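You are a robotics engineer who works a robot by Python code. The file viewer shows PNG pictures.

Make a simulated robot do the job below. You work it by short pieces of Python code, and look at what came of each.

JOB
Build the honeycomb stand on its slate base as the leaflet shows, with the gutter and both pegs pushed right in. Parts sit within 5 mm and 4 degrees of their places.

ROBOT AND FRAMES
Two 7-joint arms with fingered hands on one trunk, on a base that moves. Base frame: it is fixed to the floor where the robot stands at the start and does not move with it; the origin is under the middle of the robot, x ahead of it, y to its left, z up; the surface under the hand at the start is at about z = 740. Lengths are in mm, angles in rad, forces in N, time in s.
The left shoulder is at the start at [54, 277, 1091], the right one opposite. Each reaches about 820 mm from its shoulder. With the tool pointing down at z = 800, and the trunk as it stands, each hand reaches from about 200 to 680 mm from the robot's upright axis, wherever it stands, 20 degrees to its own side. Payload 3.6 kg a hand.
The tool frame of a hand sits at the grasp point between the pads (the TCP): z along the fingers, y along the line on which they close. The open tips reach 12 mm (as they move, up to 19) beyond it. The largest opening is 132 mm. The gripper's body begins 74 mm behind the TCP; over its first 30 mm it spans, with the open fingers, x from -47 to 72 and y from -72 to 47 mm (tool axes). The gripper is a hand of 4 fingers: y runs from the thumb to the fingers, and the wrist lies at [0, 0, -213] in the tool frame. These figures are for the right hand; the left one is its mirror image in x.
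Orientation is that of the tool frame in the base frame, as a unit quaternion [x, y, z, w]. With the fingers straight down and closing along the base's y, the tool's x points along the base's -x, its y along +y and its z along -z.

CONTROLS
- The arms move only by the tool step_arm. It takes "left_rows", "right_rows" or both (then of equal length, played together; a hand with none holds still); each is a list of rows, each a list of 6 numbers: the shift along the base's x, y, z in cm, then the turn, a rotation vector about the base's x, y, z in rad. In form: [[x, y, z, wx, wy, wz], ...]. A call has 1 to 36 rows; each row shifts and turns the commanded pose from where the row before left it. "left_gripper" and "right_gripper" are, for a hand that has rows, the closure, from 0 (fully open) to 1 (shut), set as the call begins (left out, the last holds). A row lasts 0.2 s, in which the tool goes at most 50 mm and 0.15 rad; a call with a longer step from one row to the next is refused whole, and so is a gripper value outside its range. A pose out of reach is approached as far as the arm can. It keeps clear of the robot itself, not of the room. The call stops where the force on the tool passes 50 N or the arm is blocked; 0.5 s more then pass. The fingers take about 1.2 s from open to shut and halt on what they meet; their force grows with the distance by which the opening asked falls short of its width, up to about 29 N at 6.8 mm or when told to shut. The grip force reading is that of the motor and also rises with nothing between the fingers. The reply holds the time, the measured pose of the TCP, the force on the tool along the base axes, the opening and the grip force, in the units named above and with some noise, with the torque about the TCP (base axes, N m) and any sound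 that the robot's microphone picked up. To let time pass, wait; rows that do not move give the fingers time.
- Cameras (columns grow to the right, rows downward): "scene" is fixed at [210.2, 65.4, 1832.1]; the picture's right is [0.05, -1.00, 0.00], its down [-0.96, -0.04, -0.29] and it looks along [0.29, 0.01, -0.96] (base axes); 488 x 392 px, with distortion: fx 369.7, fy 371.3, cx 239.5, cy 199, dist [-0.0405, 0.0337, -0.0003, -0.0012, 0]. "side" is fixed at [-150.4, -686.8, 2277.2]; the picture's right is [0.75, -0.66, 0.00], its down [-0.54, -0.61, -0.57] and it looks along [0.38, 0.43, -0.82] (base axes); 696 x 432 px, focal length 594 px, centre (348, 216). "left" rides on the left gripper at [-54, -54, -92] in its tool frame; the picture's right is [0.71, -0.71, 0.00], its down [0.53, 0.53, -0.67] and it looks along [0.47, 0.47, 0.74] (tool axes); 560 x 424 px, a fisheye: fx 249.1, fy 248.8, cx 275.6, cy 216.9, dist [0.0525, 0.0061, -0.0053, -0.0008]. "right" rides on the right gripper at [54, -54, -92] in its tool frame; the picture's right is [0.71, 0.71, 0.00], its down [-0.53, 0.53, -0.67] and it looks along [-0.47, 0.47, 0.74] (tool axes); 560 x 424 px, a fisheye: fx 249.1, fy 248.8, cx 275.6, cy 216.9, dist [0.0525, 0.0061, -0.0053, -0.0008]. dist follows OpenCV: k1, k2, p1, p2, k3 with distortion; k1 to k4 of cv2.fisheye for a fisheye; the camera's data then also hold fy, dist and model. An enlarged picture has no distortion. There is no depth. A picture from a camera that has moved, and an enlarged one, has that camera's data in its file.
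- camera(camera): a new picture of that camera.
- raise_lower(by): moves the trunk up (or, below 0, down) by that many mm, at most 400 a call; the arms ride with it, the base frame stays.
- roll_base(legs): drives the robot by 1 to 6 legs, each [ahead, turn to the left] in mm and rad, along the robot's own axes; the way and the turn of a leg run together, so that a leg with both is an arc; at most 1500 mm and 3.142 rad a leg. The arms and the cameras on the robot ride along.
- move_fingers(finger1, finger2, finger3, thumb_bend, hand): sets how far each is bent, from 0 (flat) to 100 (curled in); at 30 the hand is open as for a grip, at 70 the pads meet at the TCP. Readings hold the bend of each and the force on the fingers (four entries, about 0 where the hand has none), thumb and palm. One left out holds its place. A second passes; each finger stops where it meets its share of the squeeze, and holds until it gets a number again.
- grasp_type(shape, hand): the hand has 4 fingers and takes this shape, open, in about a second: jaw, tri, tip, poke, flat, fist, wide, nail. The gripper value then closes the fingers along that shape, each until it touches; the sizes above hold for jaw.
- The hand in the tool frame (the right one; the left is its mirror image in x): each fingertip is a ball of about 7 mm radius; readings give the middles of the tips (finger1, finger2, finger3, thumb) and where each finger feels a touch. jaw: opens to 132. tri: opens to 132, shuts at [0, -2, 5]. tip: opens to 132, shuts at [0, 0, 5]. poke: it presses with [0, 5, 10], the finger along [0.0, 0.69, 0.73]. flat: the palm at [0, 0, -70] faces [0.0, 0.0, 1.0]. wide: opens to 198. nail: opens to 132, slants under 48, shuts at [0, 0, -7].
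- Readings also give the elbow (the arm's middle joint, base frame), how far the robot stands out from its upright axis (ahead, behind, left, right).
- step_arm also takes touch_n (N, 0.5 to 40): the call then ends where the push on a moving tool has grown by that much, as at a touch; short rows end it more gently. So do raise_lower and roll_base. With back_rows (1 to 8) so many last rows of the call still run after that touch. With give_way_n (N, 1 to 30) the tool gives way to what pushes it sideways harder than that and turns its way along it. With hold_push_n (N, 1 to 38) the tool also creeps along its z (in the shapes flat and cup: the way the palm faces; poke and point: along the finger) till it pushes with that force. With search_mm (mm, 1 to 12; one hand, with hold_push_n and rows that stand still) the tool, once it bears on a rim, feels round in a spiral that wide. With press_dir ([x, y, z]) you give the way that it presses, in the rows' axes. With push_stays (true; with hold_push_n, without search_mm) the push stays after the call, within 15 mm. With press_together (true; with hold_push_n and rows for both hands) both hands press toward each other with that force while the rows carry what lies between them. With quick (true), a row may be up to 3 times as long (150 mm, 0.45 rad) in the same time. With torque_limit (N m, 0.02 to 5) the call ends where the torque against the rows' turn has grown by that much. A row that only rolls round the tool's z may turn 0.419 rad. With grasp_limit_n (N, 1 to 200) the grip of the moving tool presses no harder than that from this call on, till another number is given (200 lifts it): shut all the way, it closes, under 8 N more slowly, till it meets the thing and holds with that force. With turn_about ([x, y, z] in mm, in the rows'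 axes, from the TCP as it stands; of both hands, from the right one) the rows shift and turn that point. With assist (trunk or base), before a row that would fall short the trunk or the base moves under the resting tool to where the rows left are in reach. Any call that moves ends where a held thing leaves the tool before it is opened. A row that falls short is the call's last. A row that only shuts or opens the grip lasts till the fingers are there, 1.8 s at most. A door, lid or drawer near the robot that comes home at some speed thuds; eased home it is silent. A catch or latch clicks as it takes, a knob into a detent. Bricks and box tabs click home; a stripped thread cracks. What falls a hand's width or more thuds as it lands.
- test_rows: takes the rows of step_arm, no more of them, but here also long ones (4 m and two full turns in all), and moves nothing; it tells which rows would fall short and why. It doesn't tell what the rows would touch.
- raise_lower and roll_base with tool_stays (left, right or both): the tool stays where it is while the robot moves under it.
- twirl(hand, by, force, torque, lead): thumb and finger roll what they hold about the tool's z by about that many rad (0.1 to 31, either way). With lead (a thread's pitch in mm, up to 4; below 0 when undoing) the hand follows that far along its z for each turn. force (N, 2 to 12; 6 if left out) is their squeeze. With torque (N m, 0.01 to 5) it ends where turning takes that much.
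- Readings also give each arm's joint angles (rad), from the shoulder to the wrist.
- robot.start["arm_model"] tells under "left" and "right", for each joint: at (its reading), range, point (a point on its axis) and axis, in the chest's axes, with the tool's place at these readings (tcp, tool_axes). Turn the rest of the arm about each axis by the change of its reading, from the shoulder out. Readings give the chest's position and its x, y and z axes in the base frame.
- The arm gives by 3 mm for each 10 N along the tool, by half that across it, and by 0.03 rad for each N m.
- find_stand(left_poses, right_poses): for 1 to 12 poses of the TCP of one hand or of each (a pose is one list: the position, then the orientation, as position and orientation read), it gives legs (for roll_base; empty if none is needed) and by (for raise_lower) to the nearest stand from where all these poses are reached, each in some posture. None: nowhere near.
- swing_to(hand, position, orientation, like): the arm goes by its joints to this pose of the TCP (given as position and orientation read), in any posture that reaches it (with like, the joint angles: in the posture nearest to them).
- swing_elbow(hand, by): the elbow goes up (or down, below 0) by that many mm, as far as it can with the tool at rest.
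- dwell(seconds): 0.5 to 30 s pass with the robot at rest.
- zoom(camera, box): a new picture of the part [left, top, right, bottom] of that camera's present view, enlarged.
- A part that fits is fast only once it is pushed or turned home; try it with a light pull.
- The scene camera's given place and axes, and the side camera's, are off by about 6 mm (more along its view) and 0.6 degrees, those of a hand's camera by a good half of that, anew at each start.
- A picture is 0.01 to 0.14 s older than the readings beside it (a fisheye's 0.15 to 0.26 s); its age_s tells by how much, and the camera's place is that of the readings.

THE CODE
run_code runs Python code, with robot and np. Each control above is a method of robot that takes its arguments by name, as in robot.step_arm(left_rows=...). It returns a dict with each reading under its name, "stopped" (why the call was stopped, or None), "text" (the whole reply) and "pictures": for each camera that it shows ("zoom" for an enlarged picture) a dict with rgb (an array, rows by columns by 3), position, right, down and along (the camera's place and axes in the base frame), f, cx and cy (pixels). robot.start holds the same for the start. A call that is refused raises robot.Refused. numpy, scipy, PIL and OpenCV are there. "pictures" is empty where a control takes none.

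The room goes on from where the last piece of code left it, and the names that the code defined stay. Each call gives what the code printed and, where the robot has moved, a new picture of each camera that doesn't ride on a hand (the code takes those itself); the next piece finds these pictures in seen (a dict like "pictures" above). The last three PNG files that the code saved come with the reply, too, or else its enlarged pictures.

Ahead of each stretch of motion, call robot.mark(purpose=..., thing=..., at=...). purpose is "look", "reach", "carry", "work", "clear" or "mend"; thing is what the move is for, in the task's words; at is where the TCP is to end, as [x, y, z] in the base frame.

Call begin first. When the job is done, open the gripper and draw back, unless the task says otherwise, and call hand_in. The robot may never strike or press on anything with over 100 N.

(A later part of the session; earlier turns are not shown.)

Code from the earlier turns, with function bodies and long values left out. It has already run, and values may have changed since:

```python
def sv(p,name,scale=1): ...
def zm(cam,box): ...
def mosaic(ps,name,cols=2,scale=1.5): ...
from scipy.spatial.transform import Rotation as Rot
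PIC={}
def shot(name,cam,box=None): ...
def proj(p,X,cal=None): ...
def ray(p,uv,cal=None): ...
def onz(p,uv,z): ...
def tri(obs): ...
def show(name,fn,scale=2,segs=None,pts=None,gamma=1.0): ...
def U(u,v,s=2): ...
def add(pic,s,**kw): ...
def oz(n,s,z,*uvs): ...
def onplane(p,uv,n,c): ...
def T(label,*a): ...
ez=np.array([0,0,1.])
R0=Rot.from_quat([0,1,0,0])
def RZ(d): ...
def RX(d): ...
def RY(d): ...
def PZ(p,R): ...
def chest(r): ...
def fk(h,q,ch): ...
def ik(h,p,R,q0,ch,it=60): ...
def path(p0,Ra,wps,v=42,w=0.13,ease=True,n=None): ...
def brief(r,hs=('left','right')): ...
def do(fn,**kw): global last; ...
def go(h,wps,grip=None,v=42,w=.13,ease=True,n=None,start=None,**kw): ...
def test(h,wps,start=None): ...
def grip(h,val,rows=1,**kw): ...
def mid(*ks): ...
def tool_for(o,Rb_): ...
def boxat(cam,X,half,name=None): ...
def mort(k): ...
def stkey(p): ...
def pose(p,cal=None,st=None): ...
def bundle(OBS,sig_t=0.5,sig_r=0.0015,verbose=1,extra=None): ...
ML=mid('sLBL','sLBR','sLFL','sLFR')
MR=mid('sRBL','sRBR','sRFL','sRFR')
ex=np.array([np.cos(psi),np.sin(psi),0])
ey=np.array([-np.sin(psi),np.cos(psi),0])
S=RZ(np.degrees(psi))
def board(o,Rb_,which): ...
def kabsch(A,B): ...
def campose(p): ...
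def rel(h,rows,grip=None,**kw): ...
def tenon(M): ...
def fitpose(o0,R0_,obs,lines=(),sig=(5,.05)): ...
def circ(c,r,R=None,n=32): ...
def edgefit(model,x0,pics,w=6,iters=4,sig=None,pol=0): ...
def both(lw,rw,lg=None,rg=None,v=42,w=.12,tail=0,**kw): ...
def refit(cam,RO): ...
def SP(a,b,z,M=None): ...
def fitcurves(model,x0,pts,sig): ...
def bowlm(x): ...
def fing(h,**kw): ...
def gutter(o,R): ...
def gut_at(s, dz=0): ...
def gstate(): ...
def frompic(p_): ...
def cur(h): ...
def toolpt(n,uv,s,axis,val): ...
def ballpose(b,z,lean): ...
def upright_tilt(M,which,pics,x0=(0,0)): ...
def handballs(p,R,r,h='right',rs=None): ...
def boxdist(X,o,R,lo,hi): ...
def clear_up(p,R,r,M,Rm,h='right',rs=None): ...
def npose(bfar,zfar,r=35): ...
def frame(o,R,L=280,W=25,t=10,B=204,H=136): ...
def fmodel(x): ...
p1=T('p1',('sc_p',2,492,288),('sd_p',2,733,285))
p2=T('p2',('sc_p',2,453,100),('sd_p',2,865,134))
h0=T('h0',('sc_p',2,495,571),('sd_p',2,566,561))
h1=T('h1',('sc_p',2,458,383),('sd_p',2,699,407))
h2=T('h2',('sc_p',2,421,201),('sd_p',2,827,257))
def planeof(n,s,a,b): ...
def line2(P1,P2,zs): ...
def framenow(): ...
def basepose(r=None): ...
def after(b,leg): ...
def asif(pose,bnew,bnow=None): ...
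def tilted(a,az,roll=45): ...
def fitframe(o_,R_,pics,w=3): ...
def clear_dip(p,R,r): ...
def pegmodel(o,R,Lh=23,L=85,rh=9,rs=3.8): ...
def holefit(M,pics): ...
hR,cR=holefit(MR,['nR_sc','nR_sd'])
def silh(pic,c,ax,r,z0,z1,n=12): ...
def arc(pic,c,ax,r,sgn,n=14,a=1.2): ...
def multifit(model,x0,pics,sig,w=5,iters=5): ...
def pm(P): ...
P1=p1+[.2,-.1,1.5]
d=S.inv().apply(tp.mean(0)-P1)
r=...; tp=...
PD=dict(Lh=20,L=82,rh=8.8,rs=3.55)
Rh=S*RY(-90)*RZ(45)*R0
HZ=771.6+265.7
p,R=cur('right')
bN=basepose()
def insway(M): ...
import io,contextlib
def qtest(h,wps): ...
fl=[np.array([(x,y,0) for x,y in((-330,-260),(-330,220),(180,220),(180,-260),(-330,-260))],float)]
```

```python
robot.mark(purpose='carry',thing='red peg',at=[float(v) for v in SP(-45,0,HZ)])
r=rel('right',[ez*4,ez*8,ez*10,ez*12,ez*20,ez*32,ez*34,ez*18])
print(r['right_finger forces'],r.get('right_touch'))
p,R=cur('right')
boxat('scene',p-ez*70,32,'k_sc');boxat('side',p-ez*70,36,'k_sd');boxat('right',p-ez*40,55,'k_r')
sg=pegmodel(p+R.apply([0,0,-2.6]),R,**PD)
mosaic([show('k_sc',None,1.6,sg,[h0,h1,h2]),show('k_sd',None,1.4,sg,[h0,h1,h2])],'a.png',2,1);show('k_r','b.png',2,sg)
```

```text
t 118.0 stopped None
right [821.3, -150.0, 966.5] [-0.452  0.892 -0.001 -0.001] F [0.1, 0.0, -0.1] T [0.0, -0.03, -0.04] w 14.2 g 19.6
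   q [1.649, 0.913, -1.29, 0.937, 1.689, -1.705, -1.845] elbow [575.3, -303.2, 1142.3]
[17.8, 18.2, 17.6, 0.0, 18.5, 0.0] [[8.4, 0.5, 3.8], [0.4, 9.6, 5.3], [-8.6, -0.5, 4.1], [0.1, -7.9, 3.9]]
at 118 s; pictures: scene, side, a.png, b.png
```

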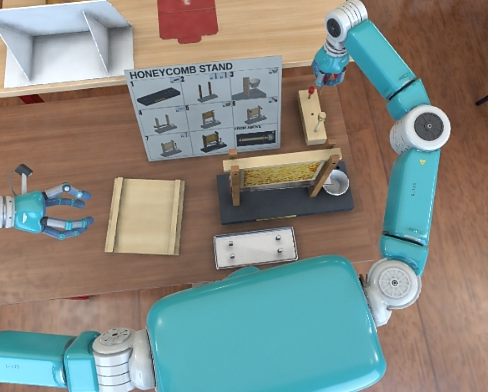

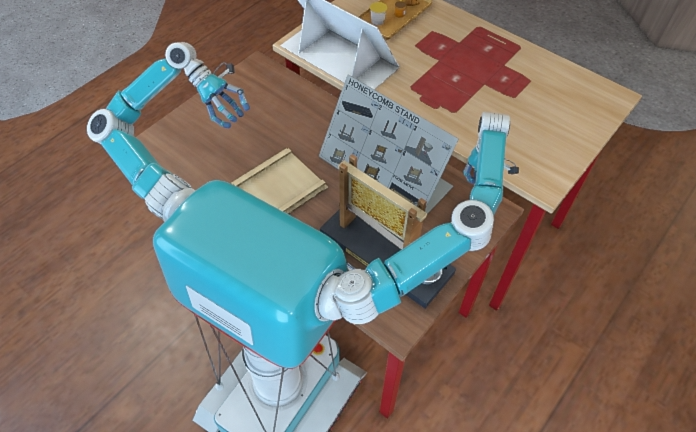

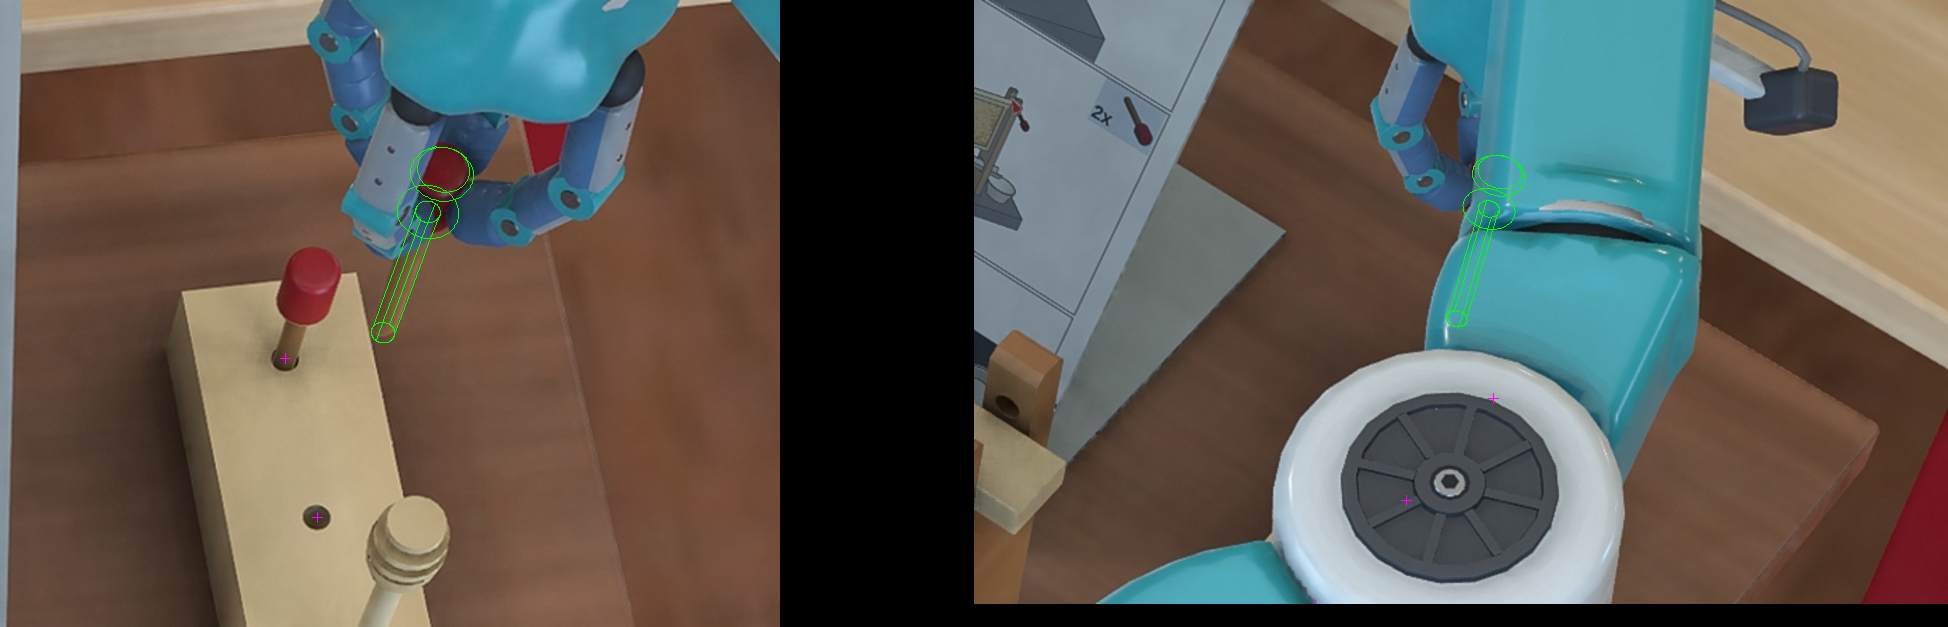

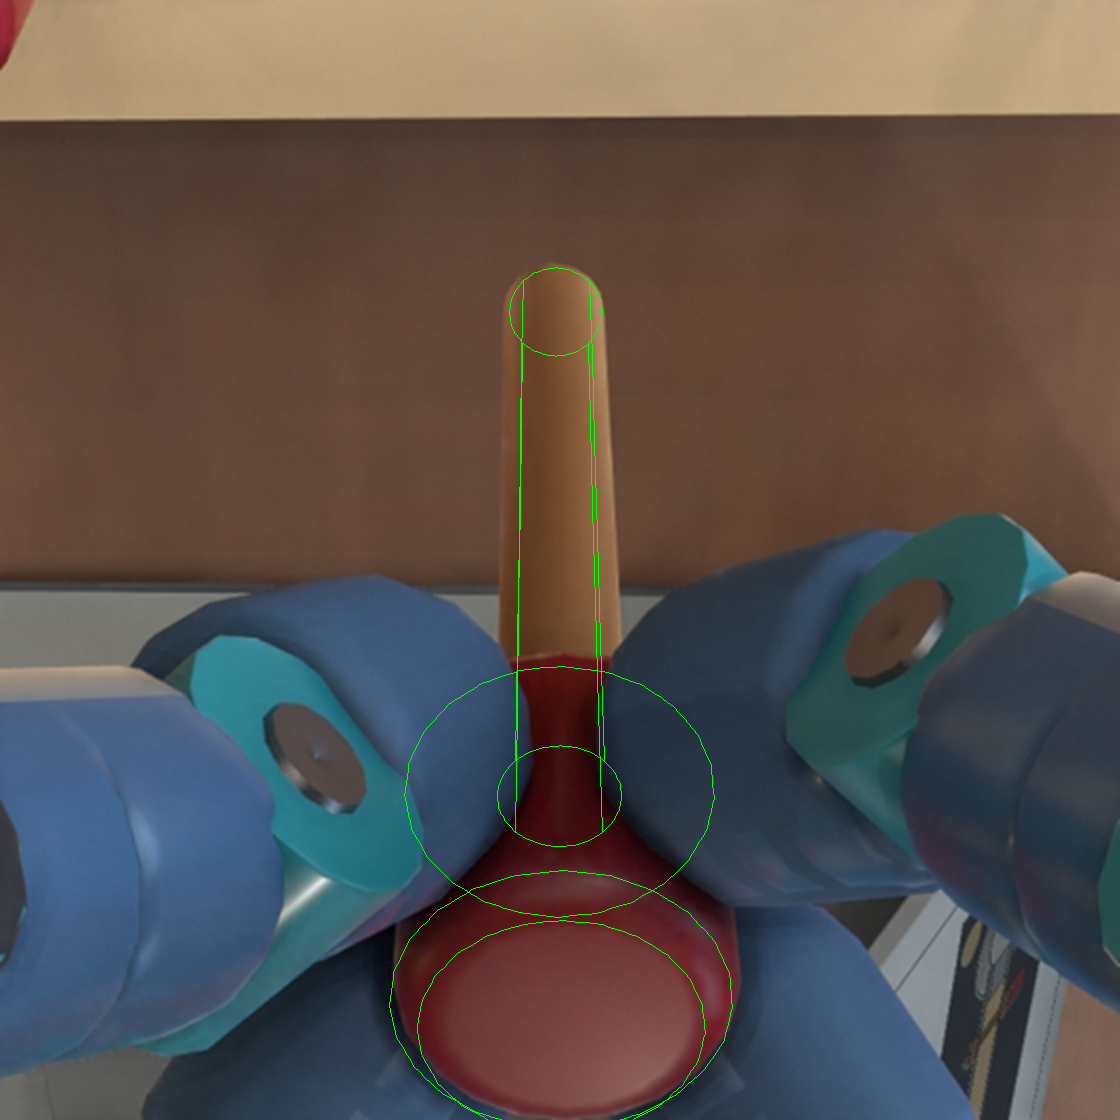

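```python
r=do('roll_base',legs=[[-210,-.28]]);brief(r);print(r['robot x, y, heading'],r['chest position'])
p,R=cur('right')
wp=[(SP(-85,-170,1002),S*RY(-35)*RZ(45)*R0),(SP(-122,-75,1032),S*RY(-75)*RZ(45)*R0),(SP(-120,-.3,HZ),Rh)]
rows,X,Q=path(p,R,wp);print(S.inv().apply(np.array([X[i]+Q[i].apply([0,0,80]) for i in range(len(X))])-MR).round(0).tolist())
print(qtest('right',wp+[(SP(-45,0,HZ),Rh)]))
```

```text
t 120.2 stopped None
left [288.5, 286.6, 1088.0] [-0.314  0.832 -0.417 -0.188] F [0.4, -0.7, 0.1] T [-0.04, 0.01, 0.0] w 55.9 g 0.1
   q [0.565, 1.464, 0.08, 1.899, -0.646, 1.536, -0.068] elbow [75.0, 566.8, 1063.0]
right [543.2, -356.6, 967.2] [-0.32   0.947 -0.001 -0.001] F [0.1, -0.3, -0.2] T [-0.04, -0.01, -0.01] w 14.2 g 20.2
   q [1.648, 0.915, -1.288, 0.942, 1.689, -1.705, -1.843] elbow [268.6, -433.5, 1140.1]
[-60.2, -15.5, -0.001] [-44.8, -16.8, 1064.0]
[[-61.0, -207.0, 115.0], [-60.0, -207.0, 117.0], [-55.0, -204.0, 124.0], [-50.0, -199.0, 132.0], [-46.0, -192.0, 141.0], [-43.0, -184.0, 151.0], [-40.0, -174.0, 161.0], [-38.0, -163.0, 173.0], [-38.0, -151.0, 185.0], [-40.0, -136.0, 199.0], [-42.0, -118.0, 212.0], [-44.0, -98.0, 226.0], [-45.0, -76.0, 239.0], [-43.0, -46.0, 252.0], [-41.0, -12.0, 262.0], [-40.0, -0.0, 266.0]]
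every row is in reach
at 120 s; pictures: scene, side
```

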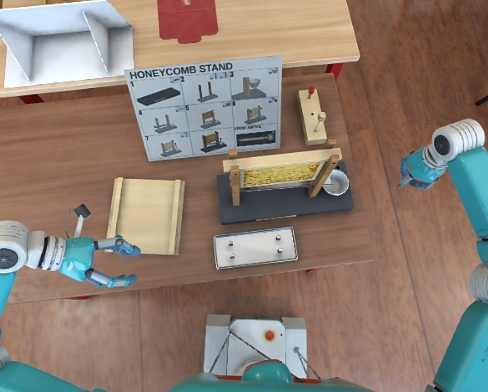

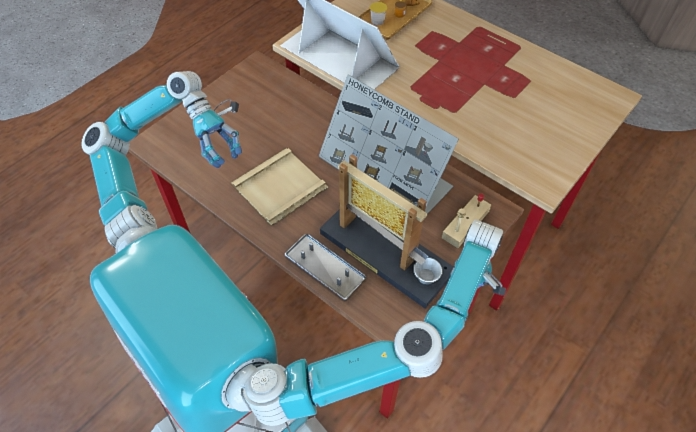

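```python
def gotail(h,wps,tail=2,v=42,w=.13,**kw):
    rows=path(*cur(h),wps,v,w)[0]+[[0]*6]*tail;r=do('step_arm',**{h+'_rows':rows},**kw);brief(r,(h,));return r
r=gotail('right',wp,1)
def pegnow():
    p,R=cur('right');return p+R.apply(pin),R.apply(pax)
pin=np.array([0,0,-2.6]);pax=np.array([0,0,1.])
def axR(ax): return Rot.align_vectors([ax],[[0,0,1]])[0]
def peglook(M,c,ax):
    X=M+ez*266-ex*52
    boxat('scene',X,32.7,'k_sc');boxat('side',X,36,'k_sd');boxat('right',M+ez*266-ex*45,60,'k_r')
c,ax=pegnow();peglook(MR,c,ax);print(S.inv().apply(c-MR),S.inv().apply(c+ax*82-MR))
sg=pegmodel(c,axR(ax),**PD)+cR
mosaic([show('k_sc',None,2,sg),show('k_sd',None,1.4,sg)],'a.png',2,1);show('k_r','b.png',2,sg+board(MR,S,'A'))
```

```text
t 123.7 stopped None
right [454.1, -161.9, 1036.5] [-0.318  0.633 -0.218  0.672] F [-0.3, 0.8, -0.7] T [-0.01, 0.01, 0.04] w 14.2 g 19.6
   q [1.278, 0.988, -1.222, 2.402, -0.136, -1.51, -0.761] elbow [241.6, -490.5, 1048.0]
[-121.109   -1.396  265.487] [-39.109  -1.526 265.26 ]
at 124 s; pictures: scene, side, a.png, b.png
```

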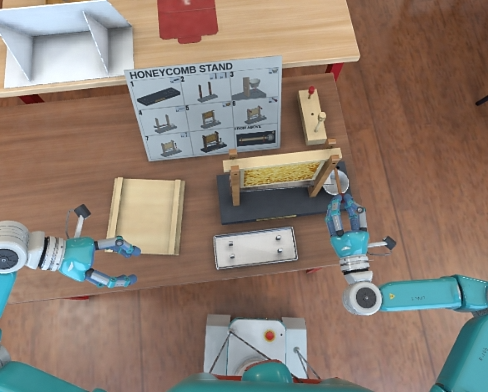

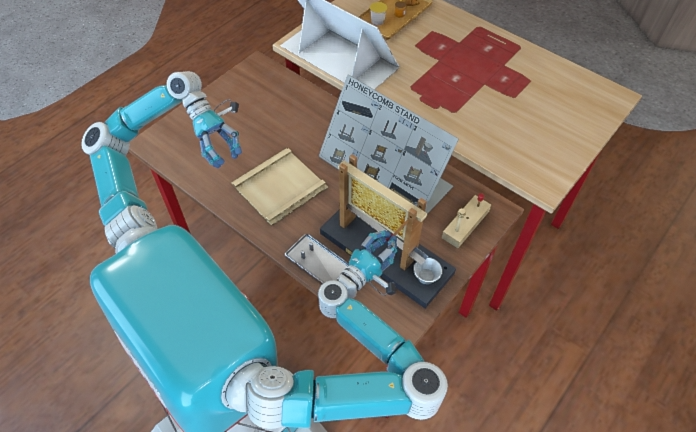

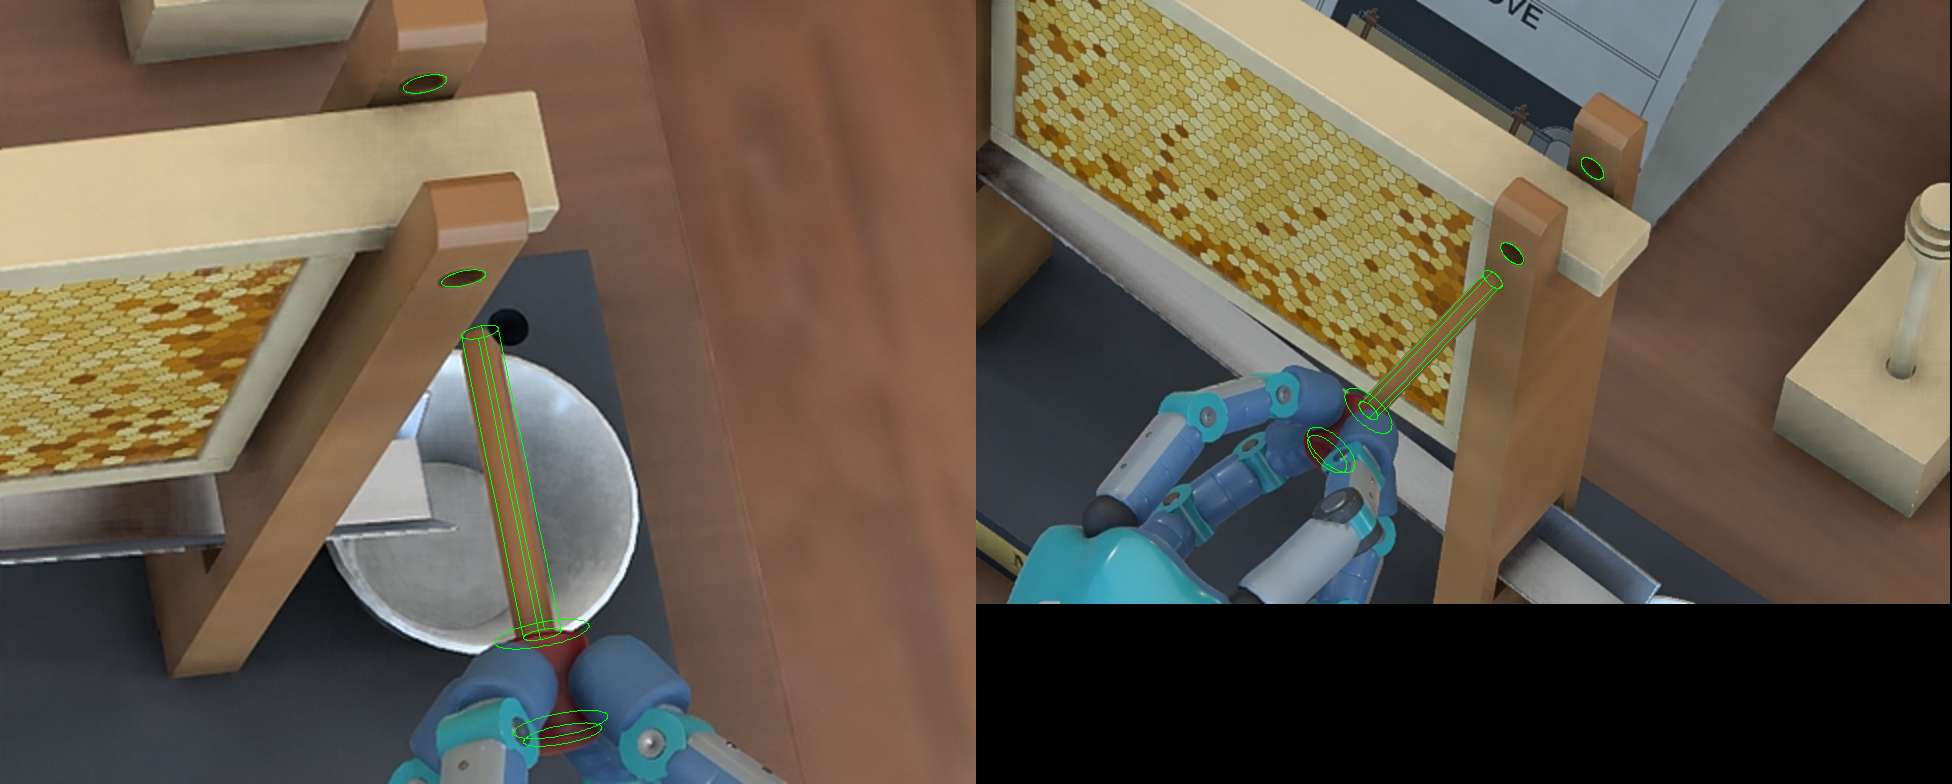

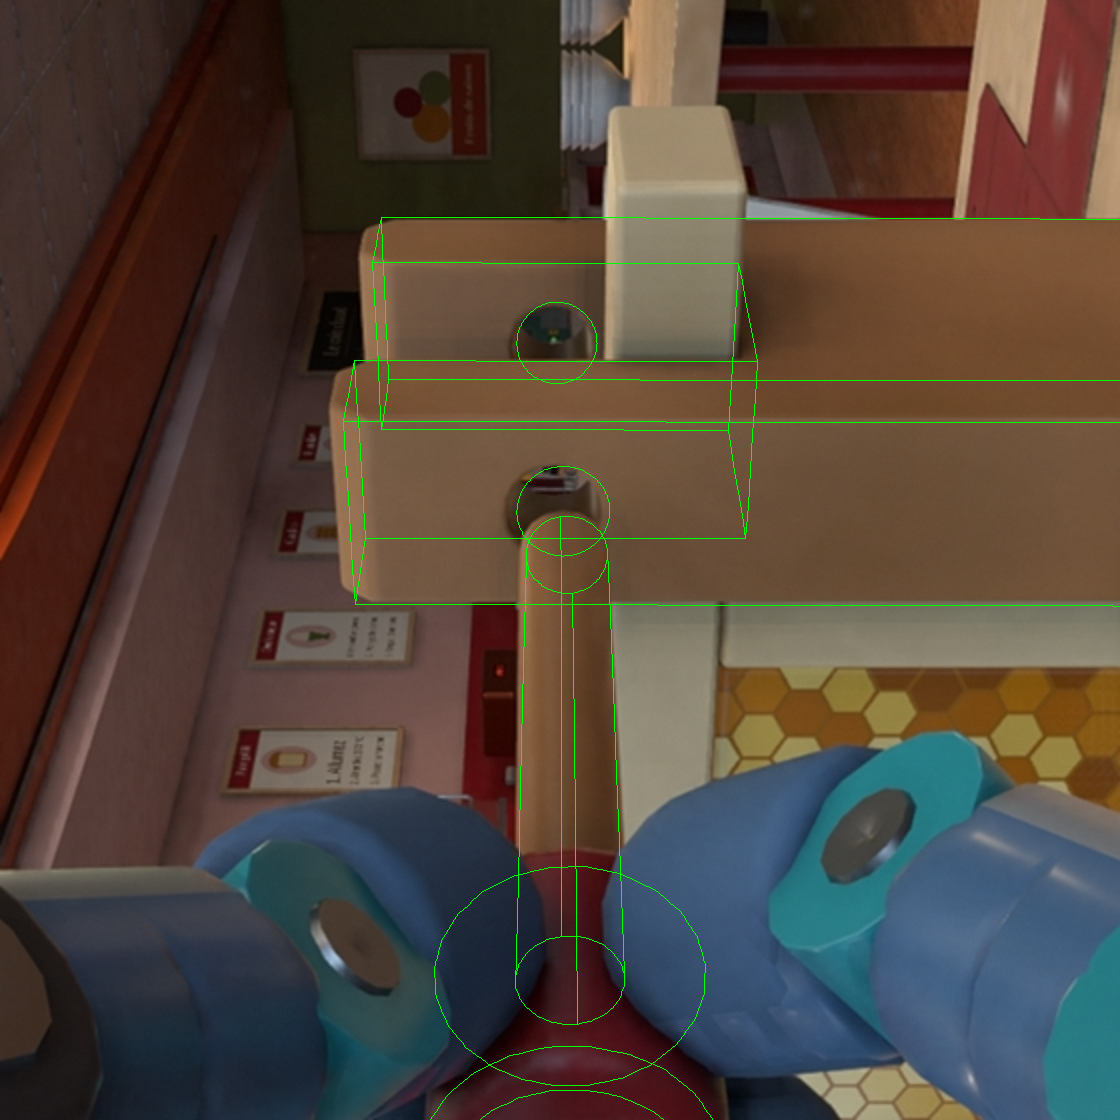

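```python
def pegalign(M,c,ax,pics=('k_sc','k_sd','k_r'),zr=(30,78),back=True):
    """offset of the peg's line from the hole centres (ey,ez), at the front and back hole"""
    A=[];bf=[];bb=[];segs={}
    for n in pics:
        t=ray(PIC[n],(10,10))[0];u=np.cross(ax,c-t);u/=np.linalg.norm(u)
        z0,z1=(max(zr[0],34),zr[1]) if n=='k_r' else zr
        def m(x,n_):
            a=c+ax*z0+u*x[0];b=c+ax*z1+u*x[1];return [np.linspace(a+s*u*x[2],b+s*u*x[2],24) for s in(1,-1)]
        def mh(a):
            def f(x,n_):
                th=np.linspace(0,2*np.pi,33);return [M+ex*a+np.outer(x[0]+x[2]*np.cos(th),ey)+np.outer(x[1]+x[2]*np.sin(th),ez)]
            return f
        with contextlib.redirect_stdout(io.StringIO()):
            w=9 if n=='k_r' else 5
            x=multifit(m,[0,0,3.6],[n],np.array([5,5,.3]),w=w)
            hs=[multifit(mh(a),[-.3,266,4.25],[n],np.array([4,4,.1]),w=w) for a in(-27.8,13.5)]
        a=c+ax*z0+u*x[0];b=c+ax*z1+u*x[1];nn=np.cross(b-a,a-t);nn/=np.linalg.norm(nn)
        d=[nn@(a-(M+ex*aa+ey*h[0]+ez*h[1])) for aa,h in zip((-27.8,13.5),hs)]
        A.append([nn@ey,nn@ez]);bf.append(d[0]);bb.append(d[1]);print(n,'n',np.round(A[-1],2),'d',np.round(d,2),x.round(2),np.round(hs,2).tolist())
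        segs[n]=m(x,n)+mh(-27.8)(hs[0],n)+mh(13.5)(hs[1],n)
    A=np.array(A);f=np.linalg.lstsq(A,bf,rcond=None)[0];b=np.linalg.lstsq(A,bb,rcond=None)[0]
    print('front',f.round(2),'res',(A@f-bf).round(2),'back',b.round(2),'res',(A@b-bb).round(2));return f,b,segs
f_,b_,sg=pegalign(MR,c,ax)
mosaic([show('k_sc',None,2,sg['k_sc']),show('k_sd',None,1.4,sg['k_sd'])],'a.png',2,1);show('k_r','b.png',2,sg['k_r'])
```

```text
k_sc n [ 0.95 -0.3 ] d [-1.16 -1.67] [1.2  0.65 3.71] [[0.47, 266.15, 4.27], [0.6, 266.56, 4.26]]
k_sd n [0.94 0.33] d [-1.43 -1.81] [-0.05 -0.21  3.76] [[-0.39, 265.47, 4.27], [-0.44, 266.04, 4.22]]
k_r n [0.03 1.  ] d [-1.01 -1.25] [-0.02  0.27  3.82] [[-0.36, 266.59, 4.42], [-0.27, 266.98, 4.19]]
front [-1.36 -0.89] res [ 0.14 -0.14  0.09] back [-1.82 -1.05] res [ 0.25 -0.25  0.16]
at 124 s; pictures: a.png, b.png
```

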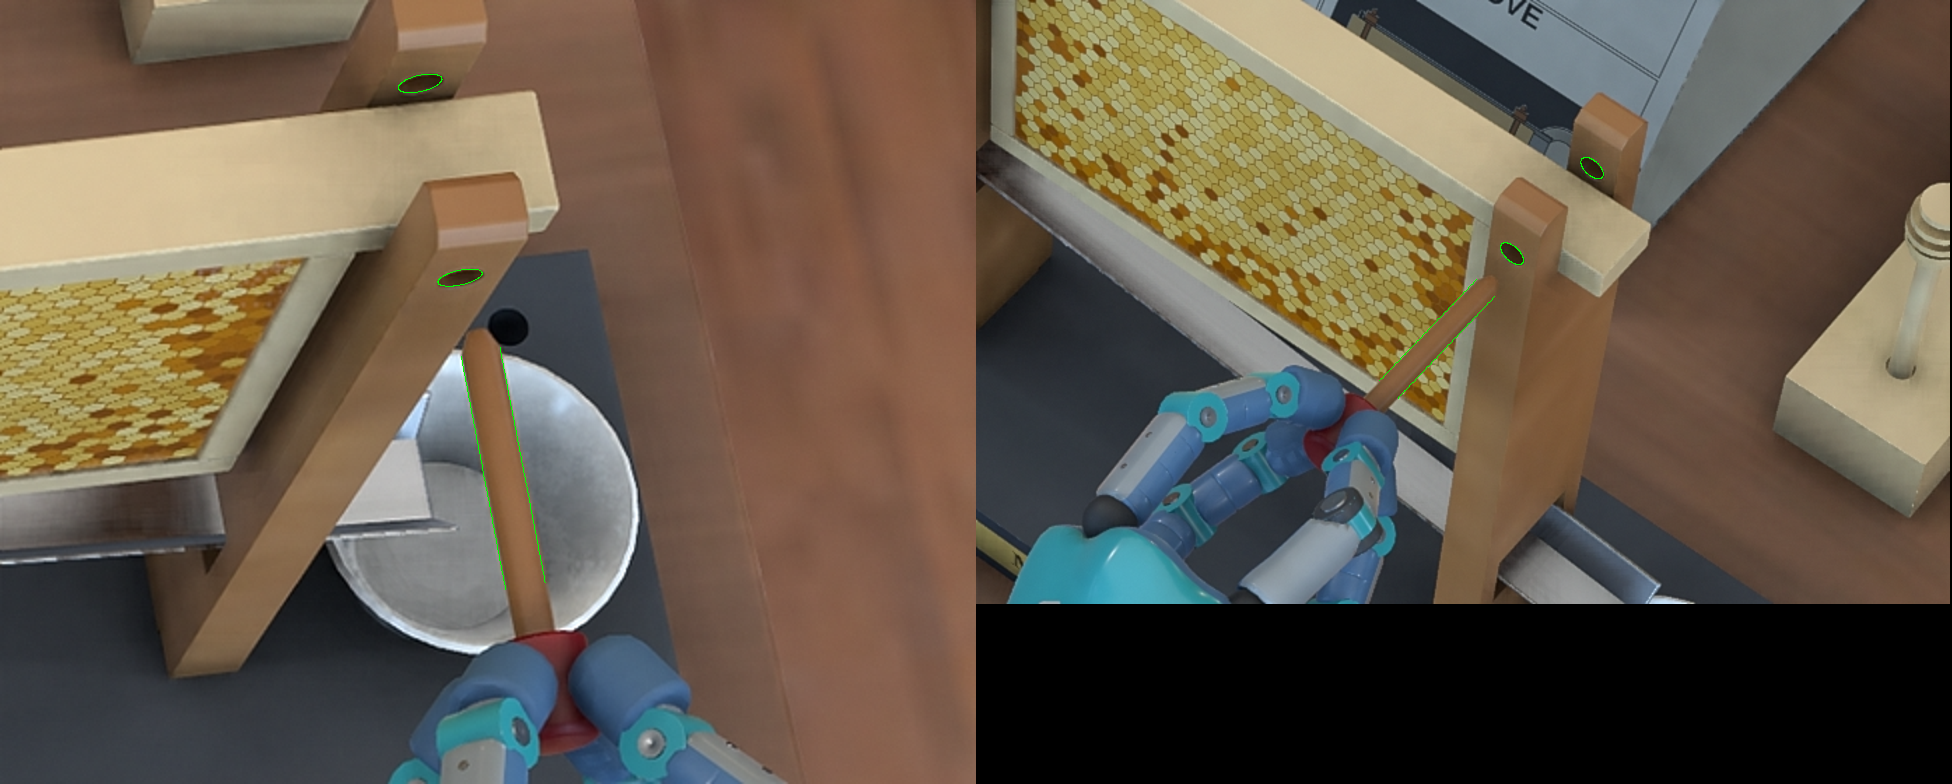

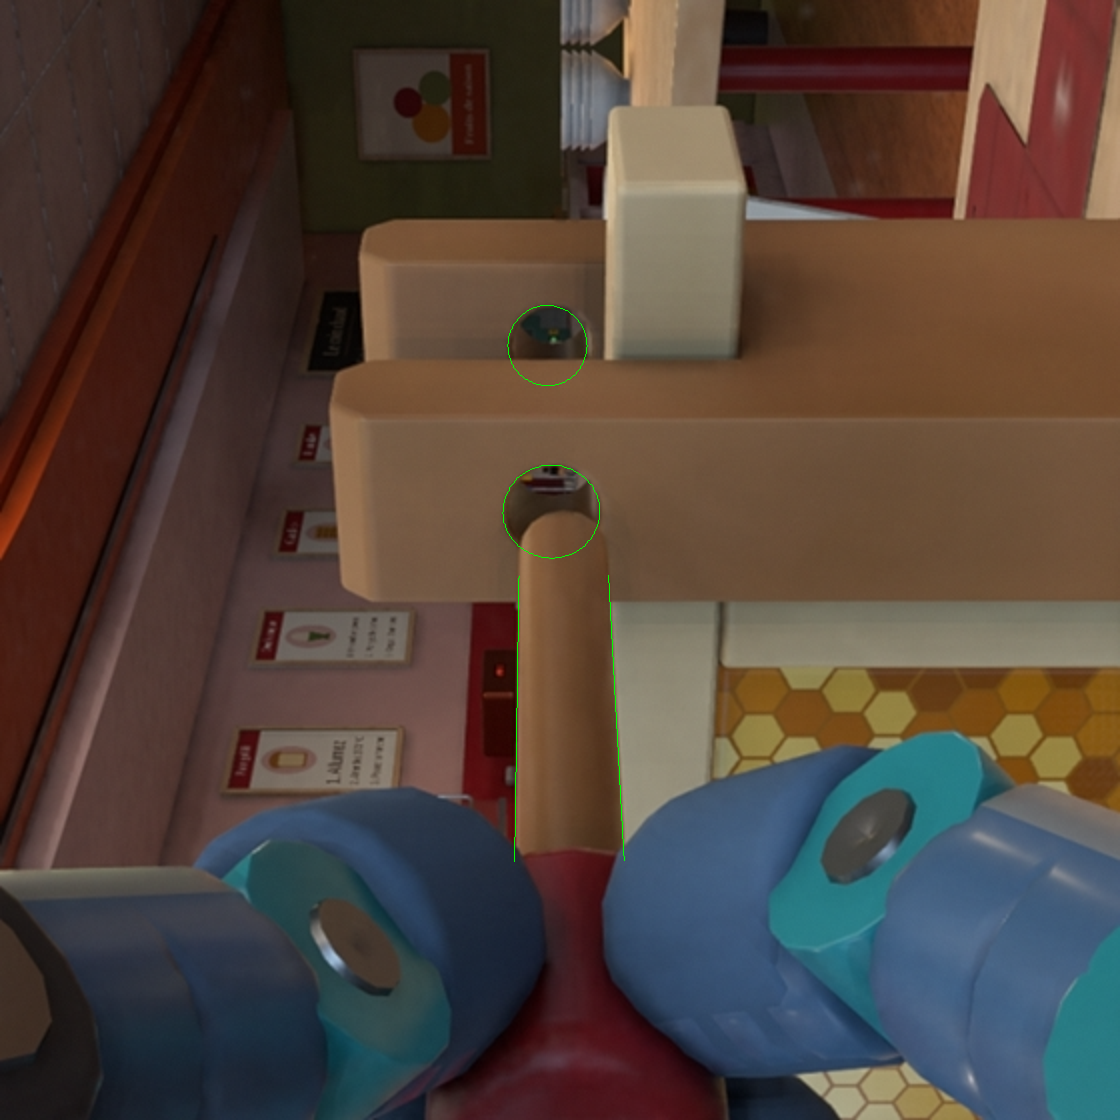

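```python
robot.mark(purpose='work',thing='red peg',at=[float(v) for v in SP(-45,0,HZ)])
rows=[np.r_[ex*3+ey*.5+ez*.6,ez*.010-ey*.004],ex*4,ex*3,ex*3,ex*4,ex*5,ex*5,ex*4,[0,0,0]]
r=rel('right',rows,touch_n=3)
c,ax=pegnow();print(S.inv().apply(c-MR),S.inv().apply(c+ax*82-MR))
X_=MR+ez*266-ex*30
boxat('scene',X_,32.7,'k_sc');boxat('side',X_,36,'k_sd');boxat('right',X_,60,'k_r')
sg=pegmodel(c,axR(ax),**PD)+cR+board(MR,S,'A')
mosaic([show('k_sc',None,2,sg),show('k_sd',None,1.4,sg)],'a.png',2,1);show('k_r','b.png',2)
```

```text
t 126.0 stopped None
right [484.2, -156.3, 1036.5] [-0.321  0.629 -0.216  0.675] F [0.0, 0.4, 0.7] T [0.01, -0.01, -0.02] w 14.2 g 20.4
   q [1.285, 0.969, -1.216, 2.29, -0.136, -1.408, -0.757] elbow [245.6, -480.4, 1050.0]
[-91.484  -0.138 266.069] [ -9.489   0.576 266.476]
at 126 s; pictures: scene, side, a.png, b.png
```

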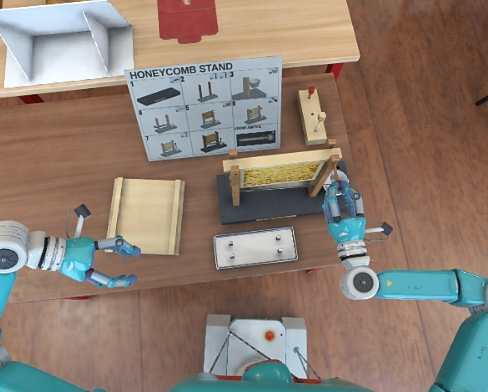

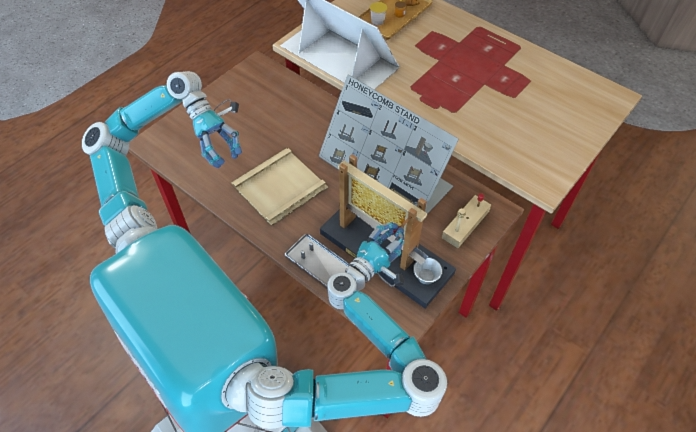

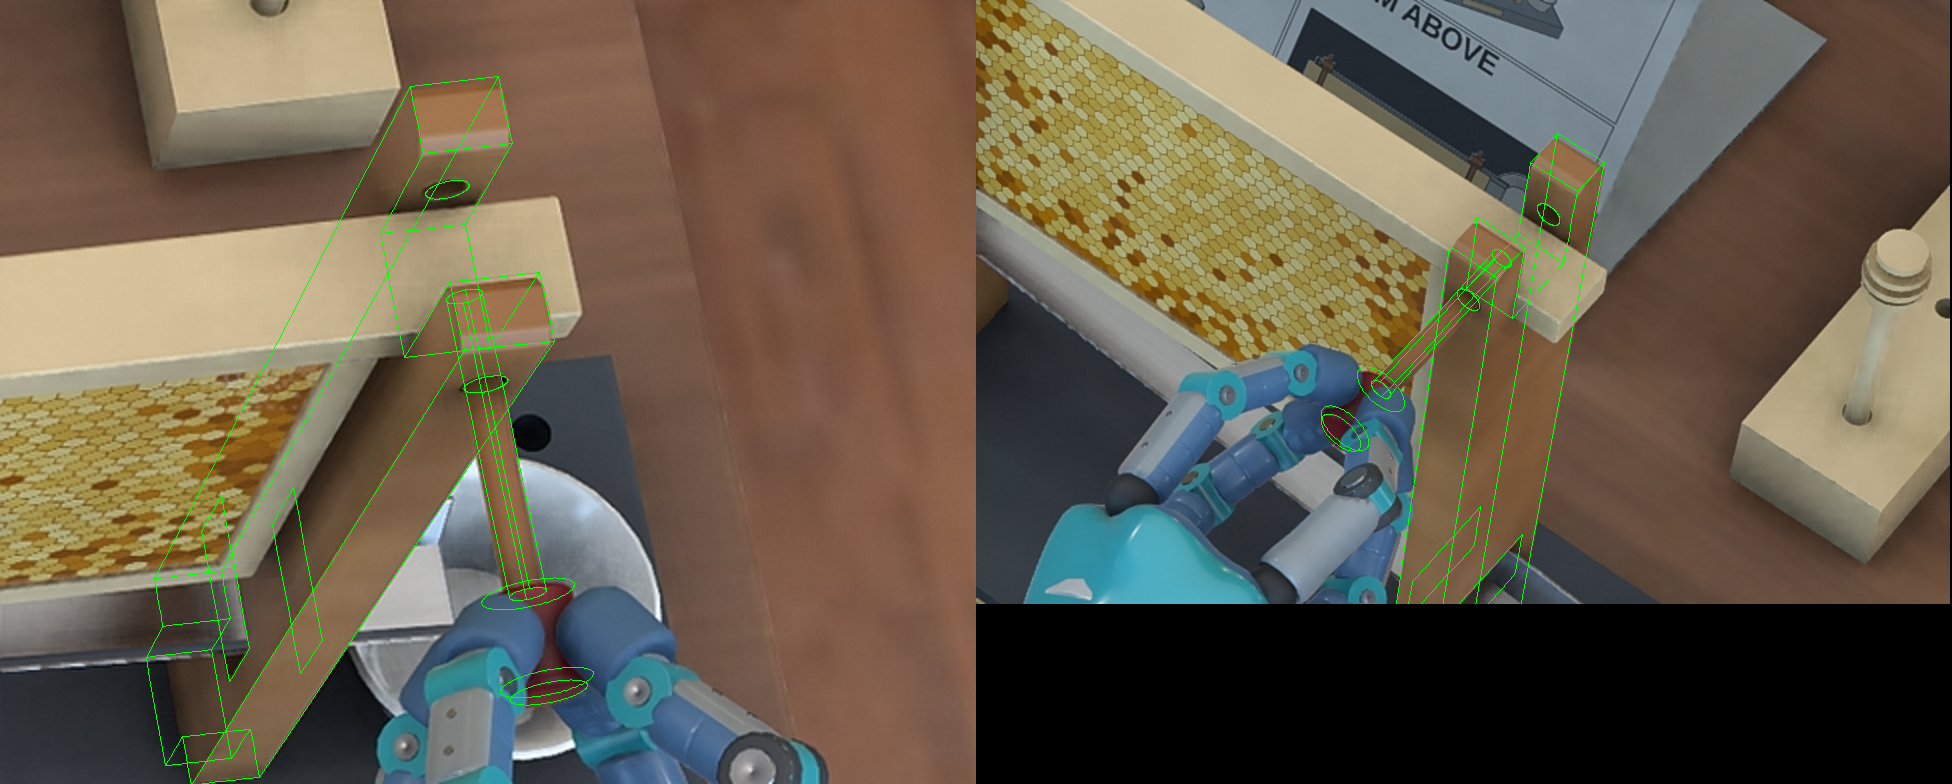

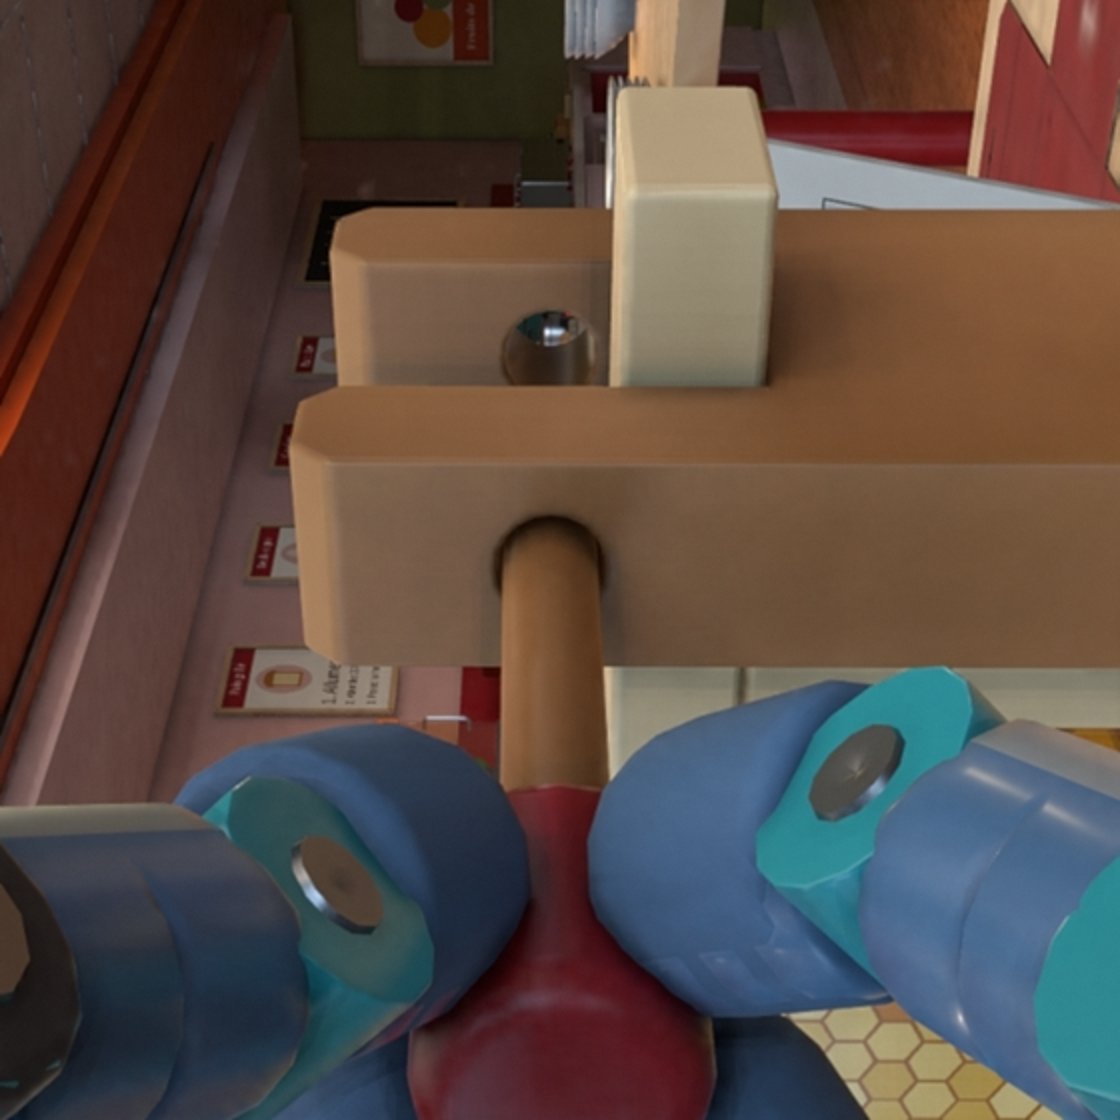

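```python
r=rel('right',[ex*4]+[ex*5]*6+[ex*4,ex*2,[0,0,0]],touch_n=3)
c,ax=pegnow();print(S.inv().apply(c+ax*20-MR),S.inv().apply(c+ax*82-MR))
X_=MR+ez*266-ex*10
boxat('scene',X_,24,'k_sc');boxat('side',X_,28,'k_sd');boxat('right',MR+ez*266-ex*28,60,'k_r')
sg=pegmodel(c,axR(ax),**PD)+cR+board(MR,S,'A')
mosaic([show('k_sc',None,2,sg),show('k_sd',None,1.4,sg)],'a.png',2,1);show('k_r','b.png',2)
mosaic([show('k_sc',None,2),show('k_sd',None,1.4)],'c.png',2,1)
```

```text
t 128.5 stopped None
right [523.4, -150.4, 1037.9] [-0.321  0.629 -0.216  0.675] F [-0.8, -0.3, -0.2] T [-0.02, 0.04, -0.01] w 14.0 g 20.2
   q [1.304, 0.927, -1.21, 2.135, -0.126, -1.297, -0.757] elbow [251.5, -468.9, 1048.8]
[-30.177   2.118 266.52 ] [ 31.821   2.591 266.834]
at 128 s; pictures: scene, side, a.png, b.png, c.png
```

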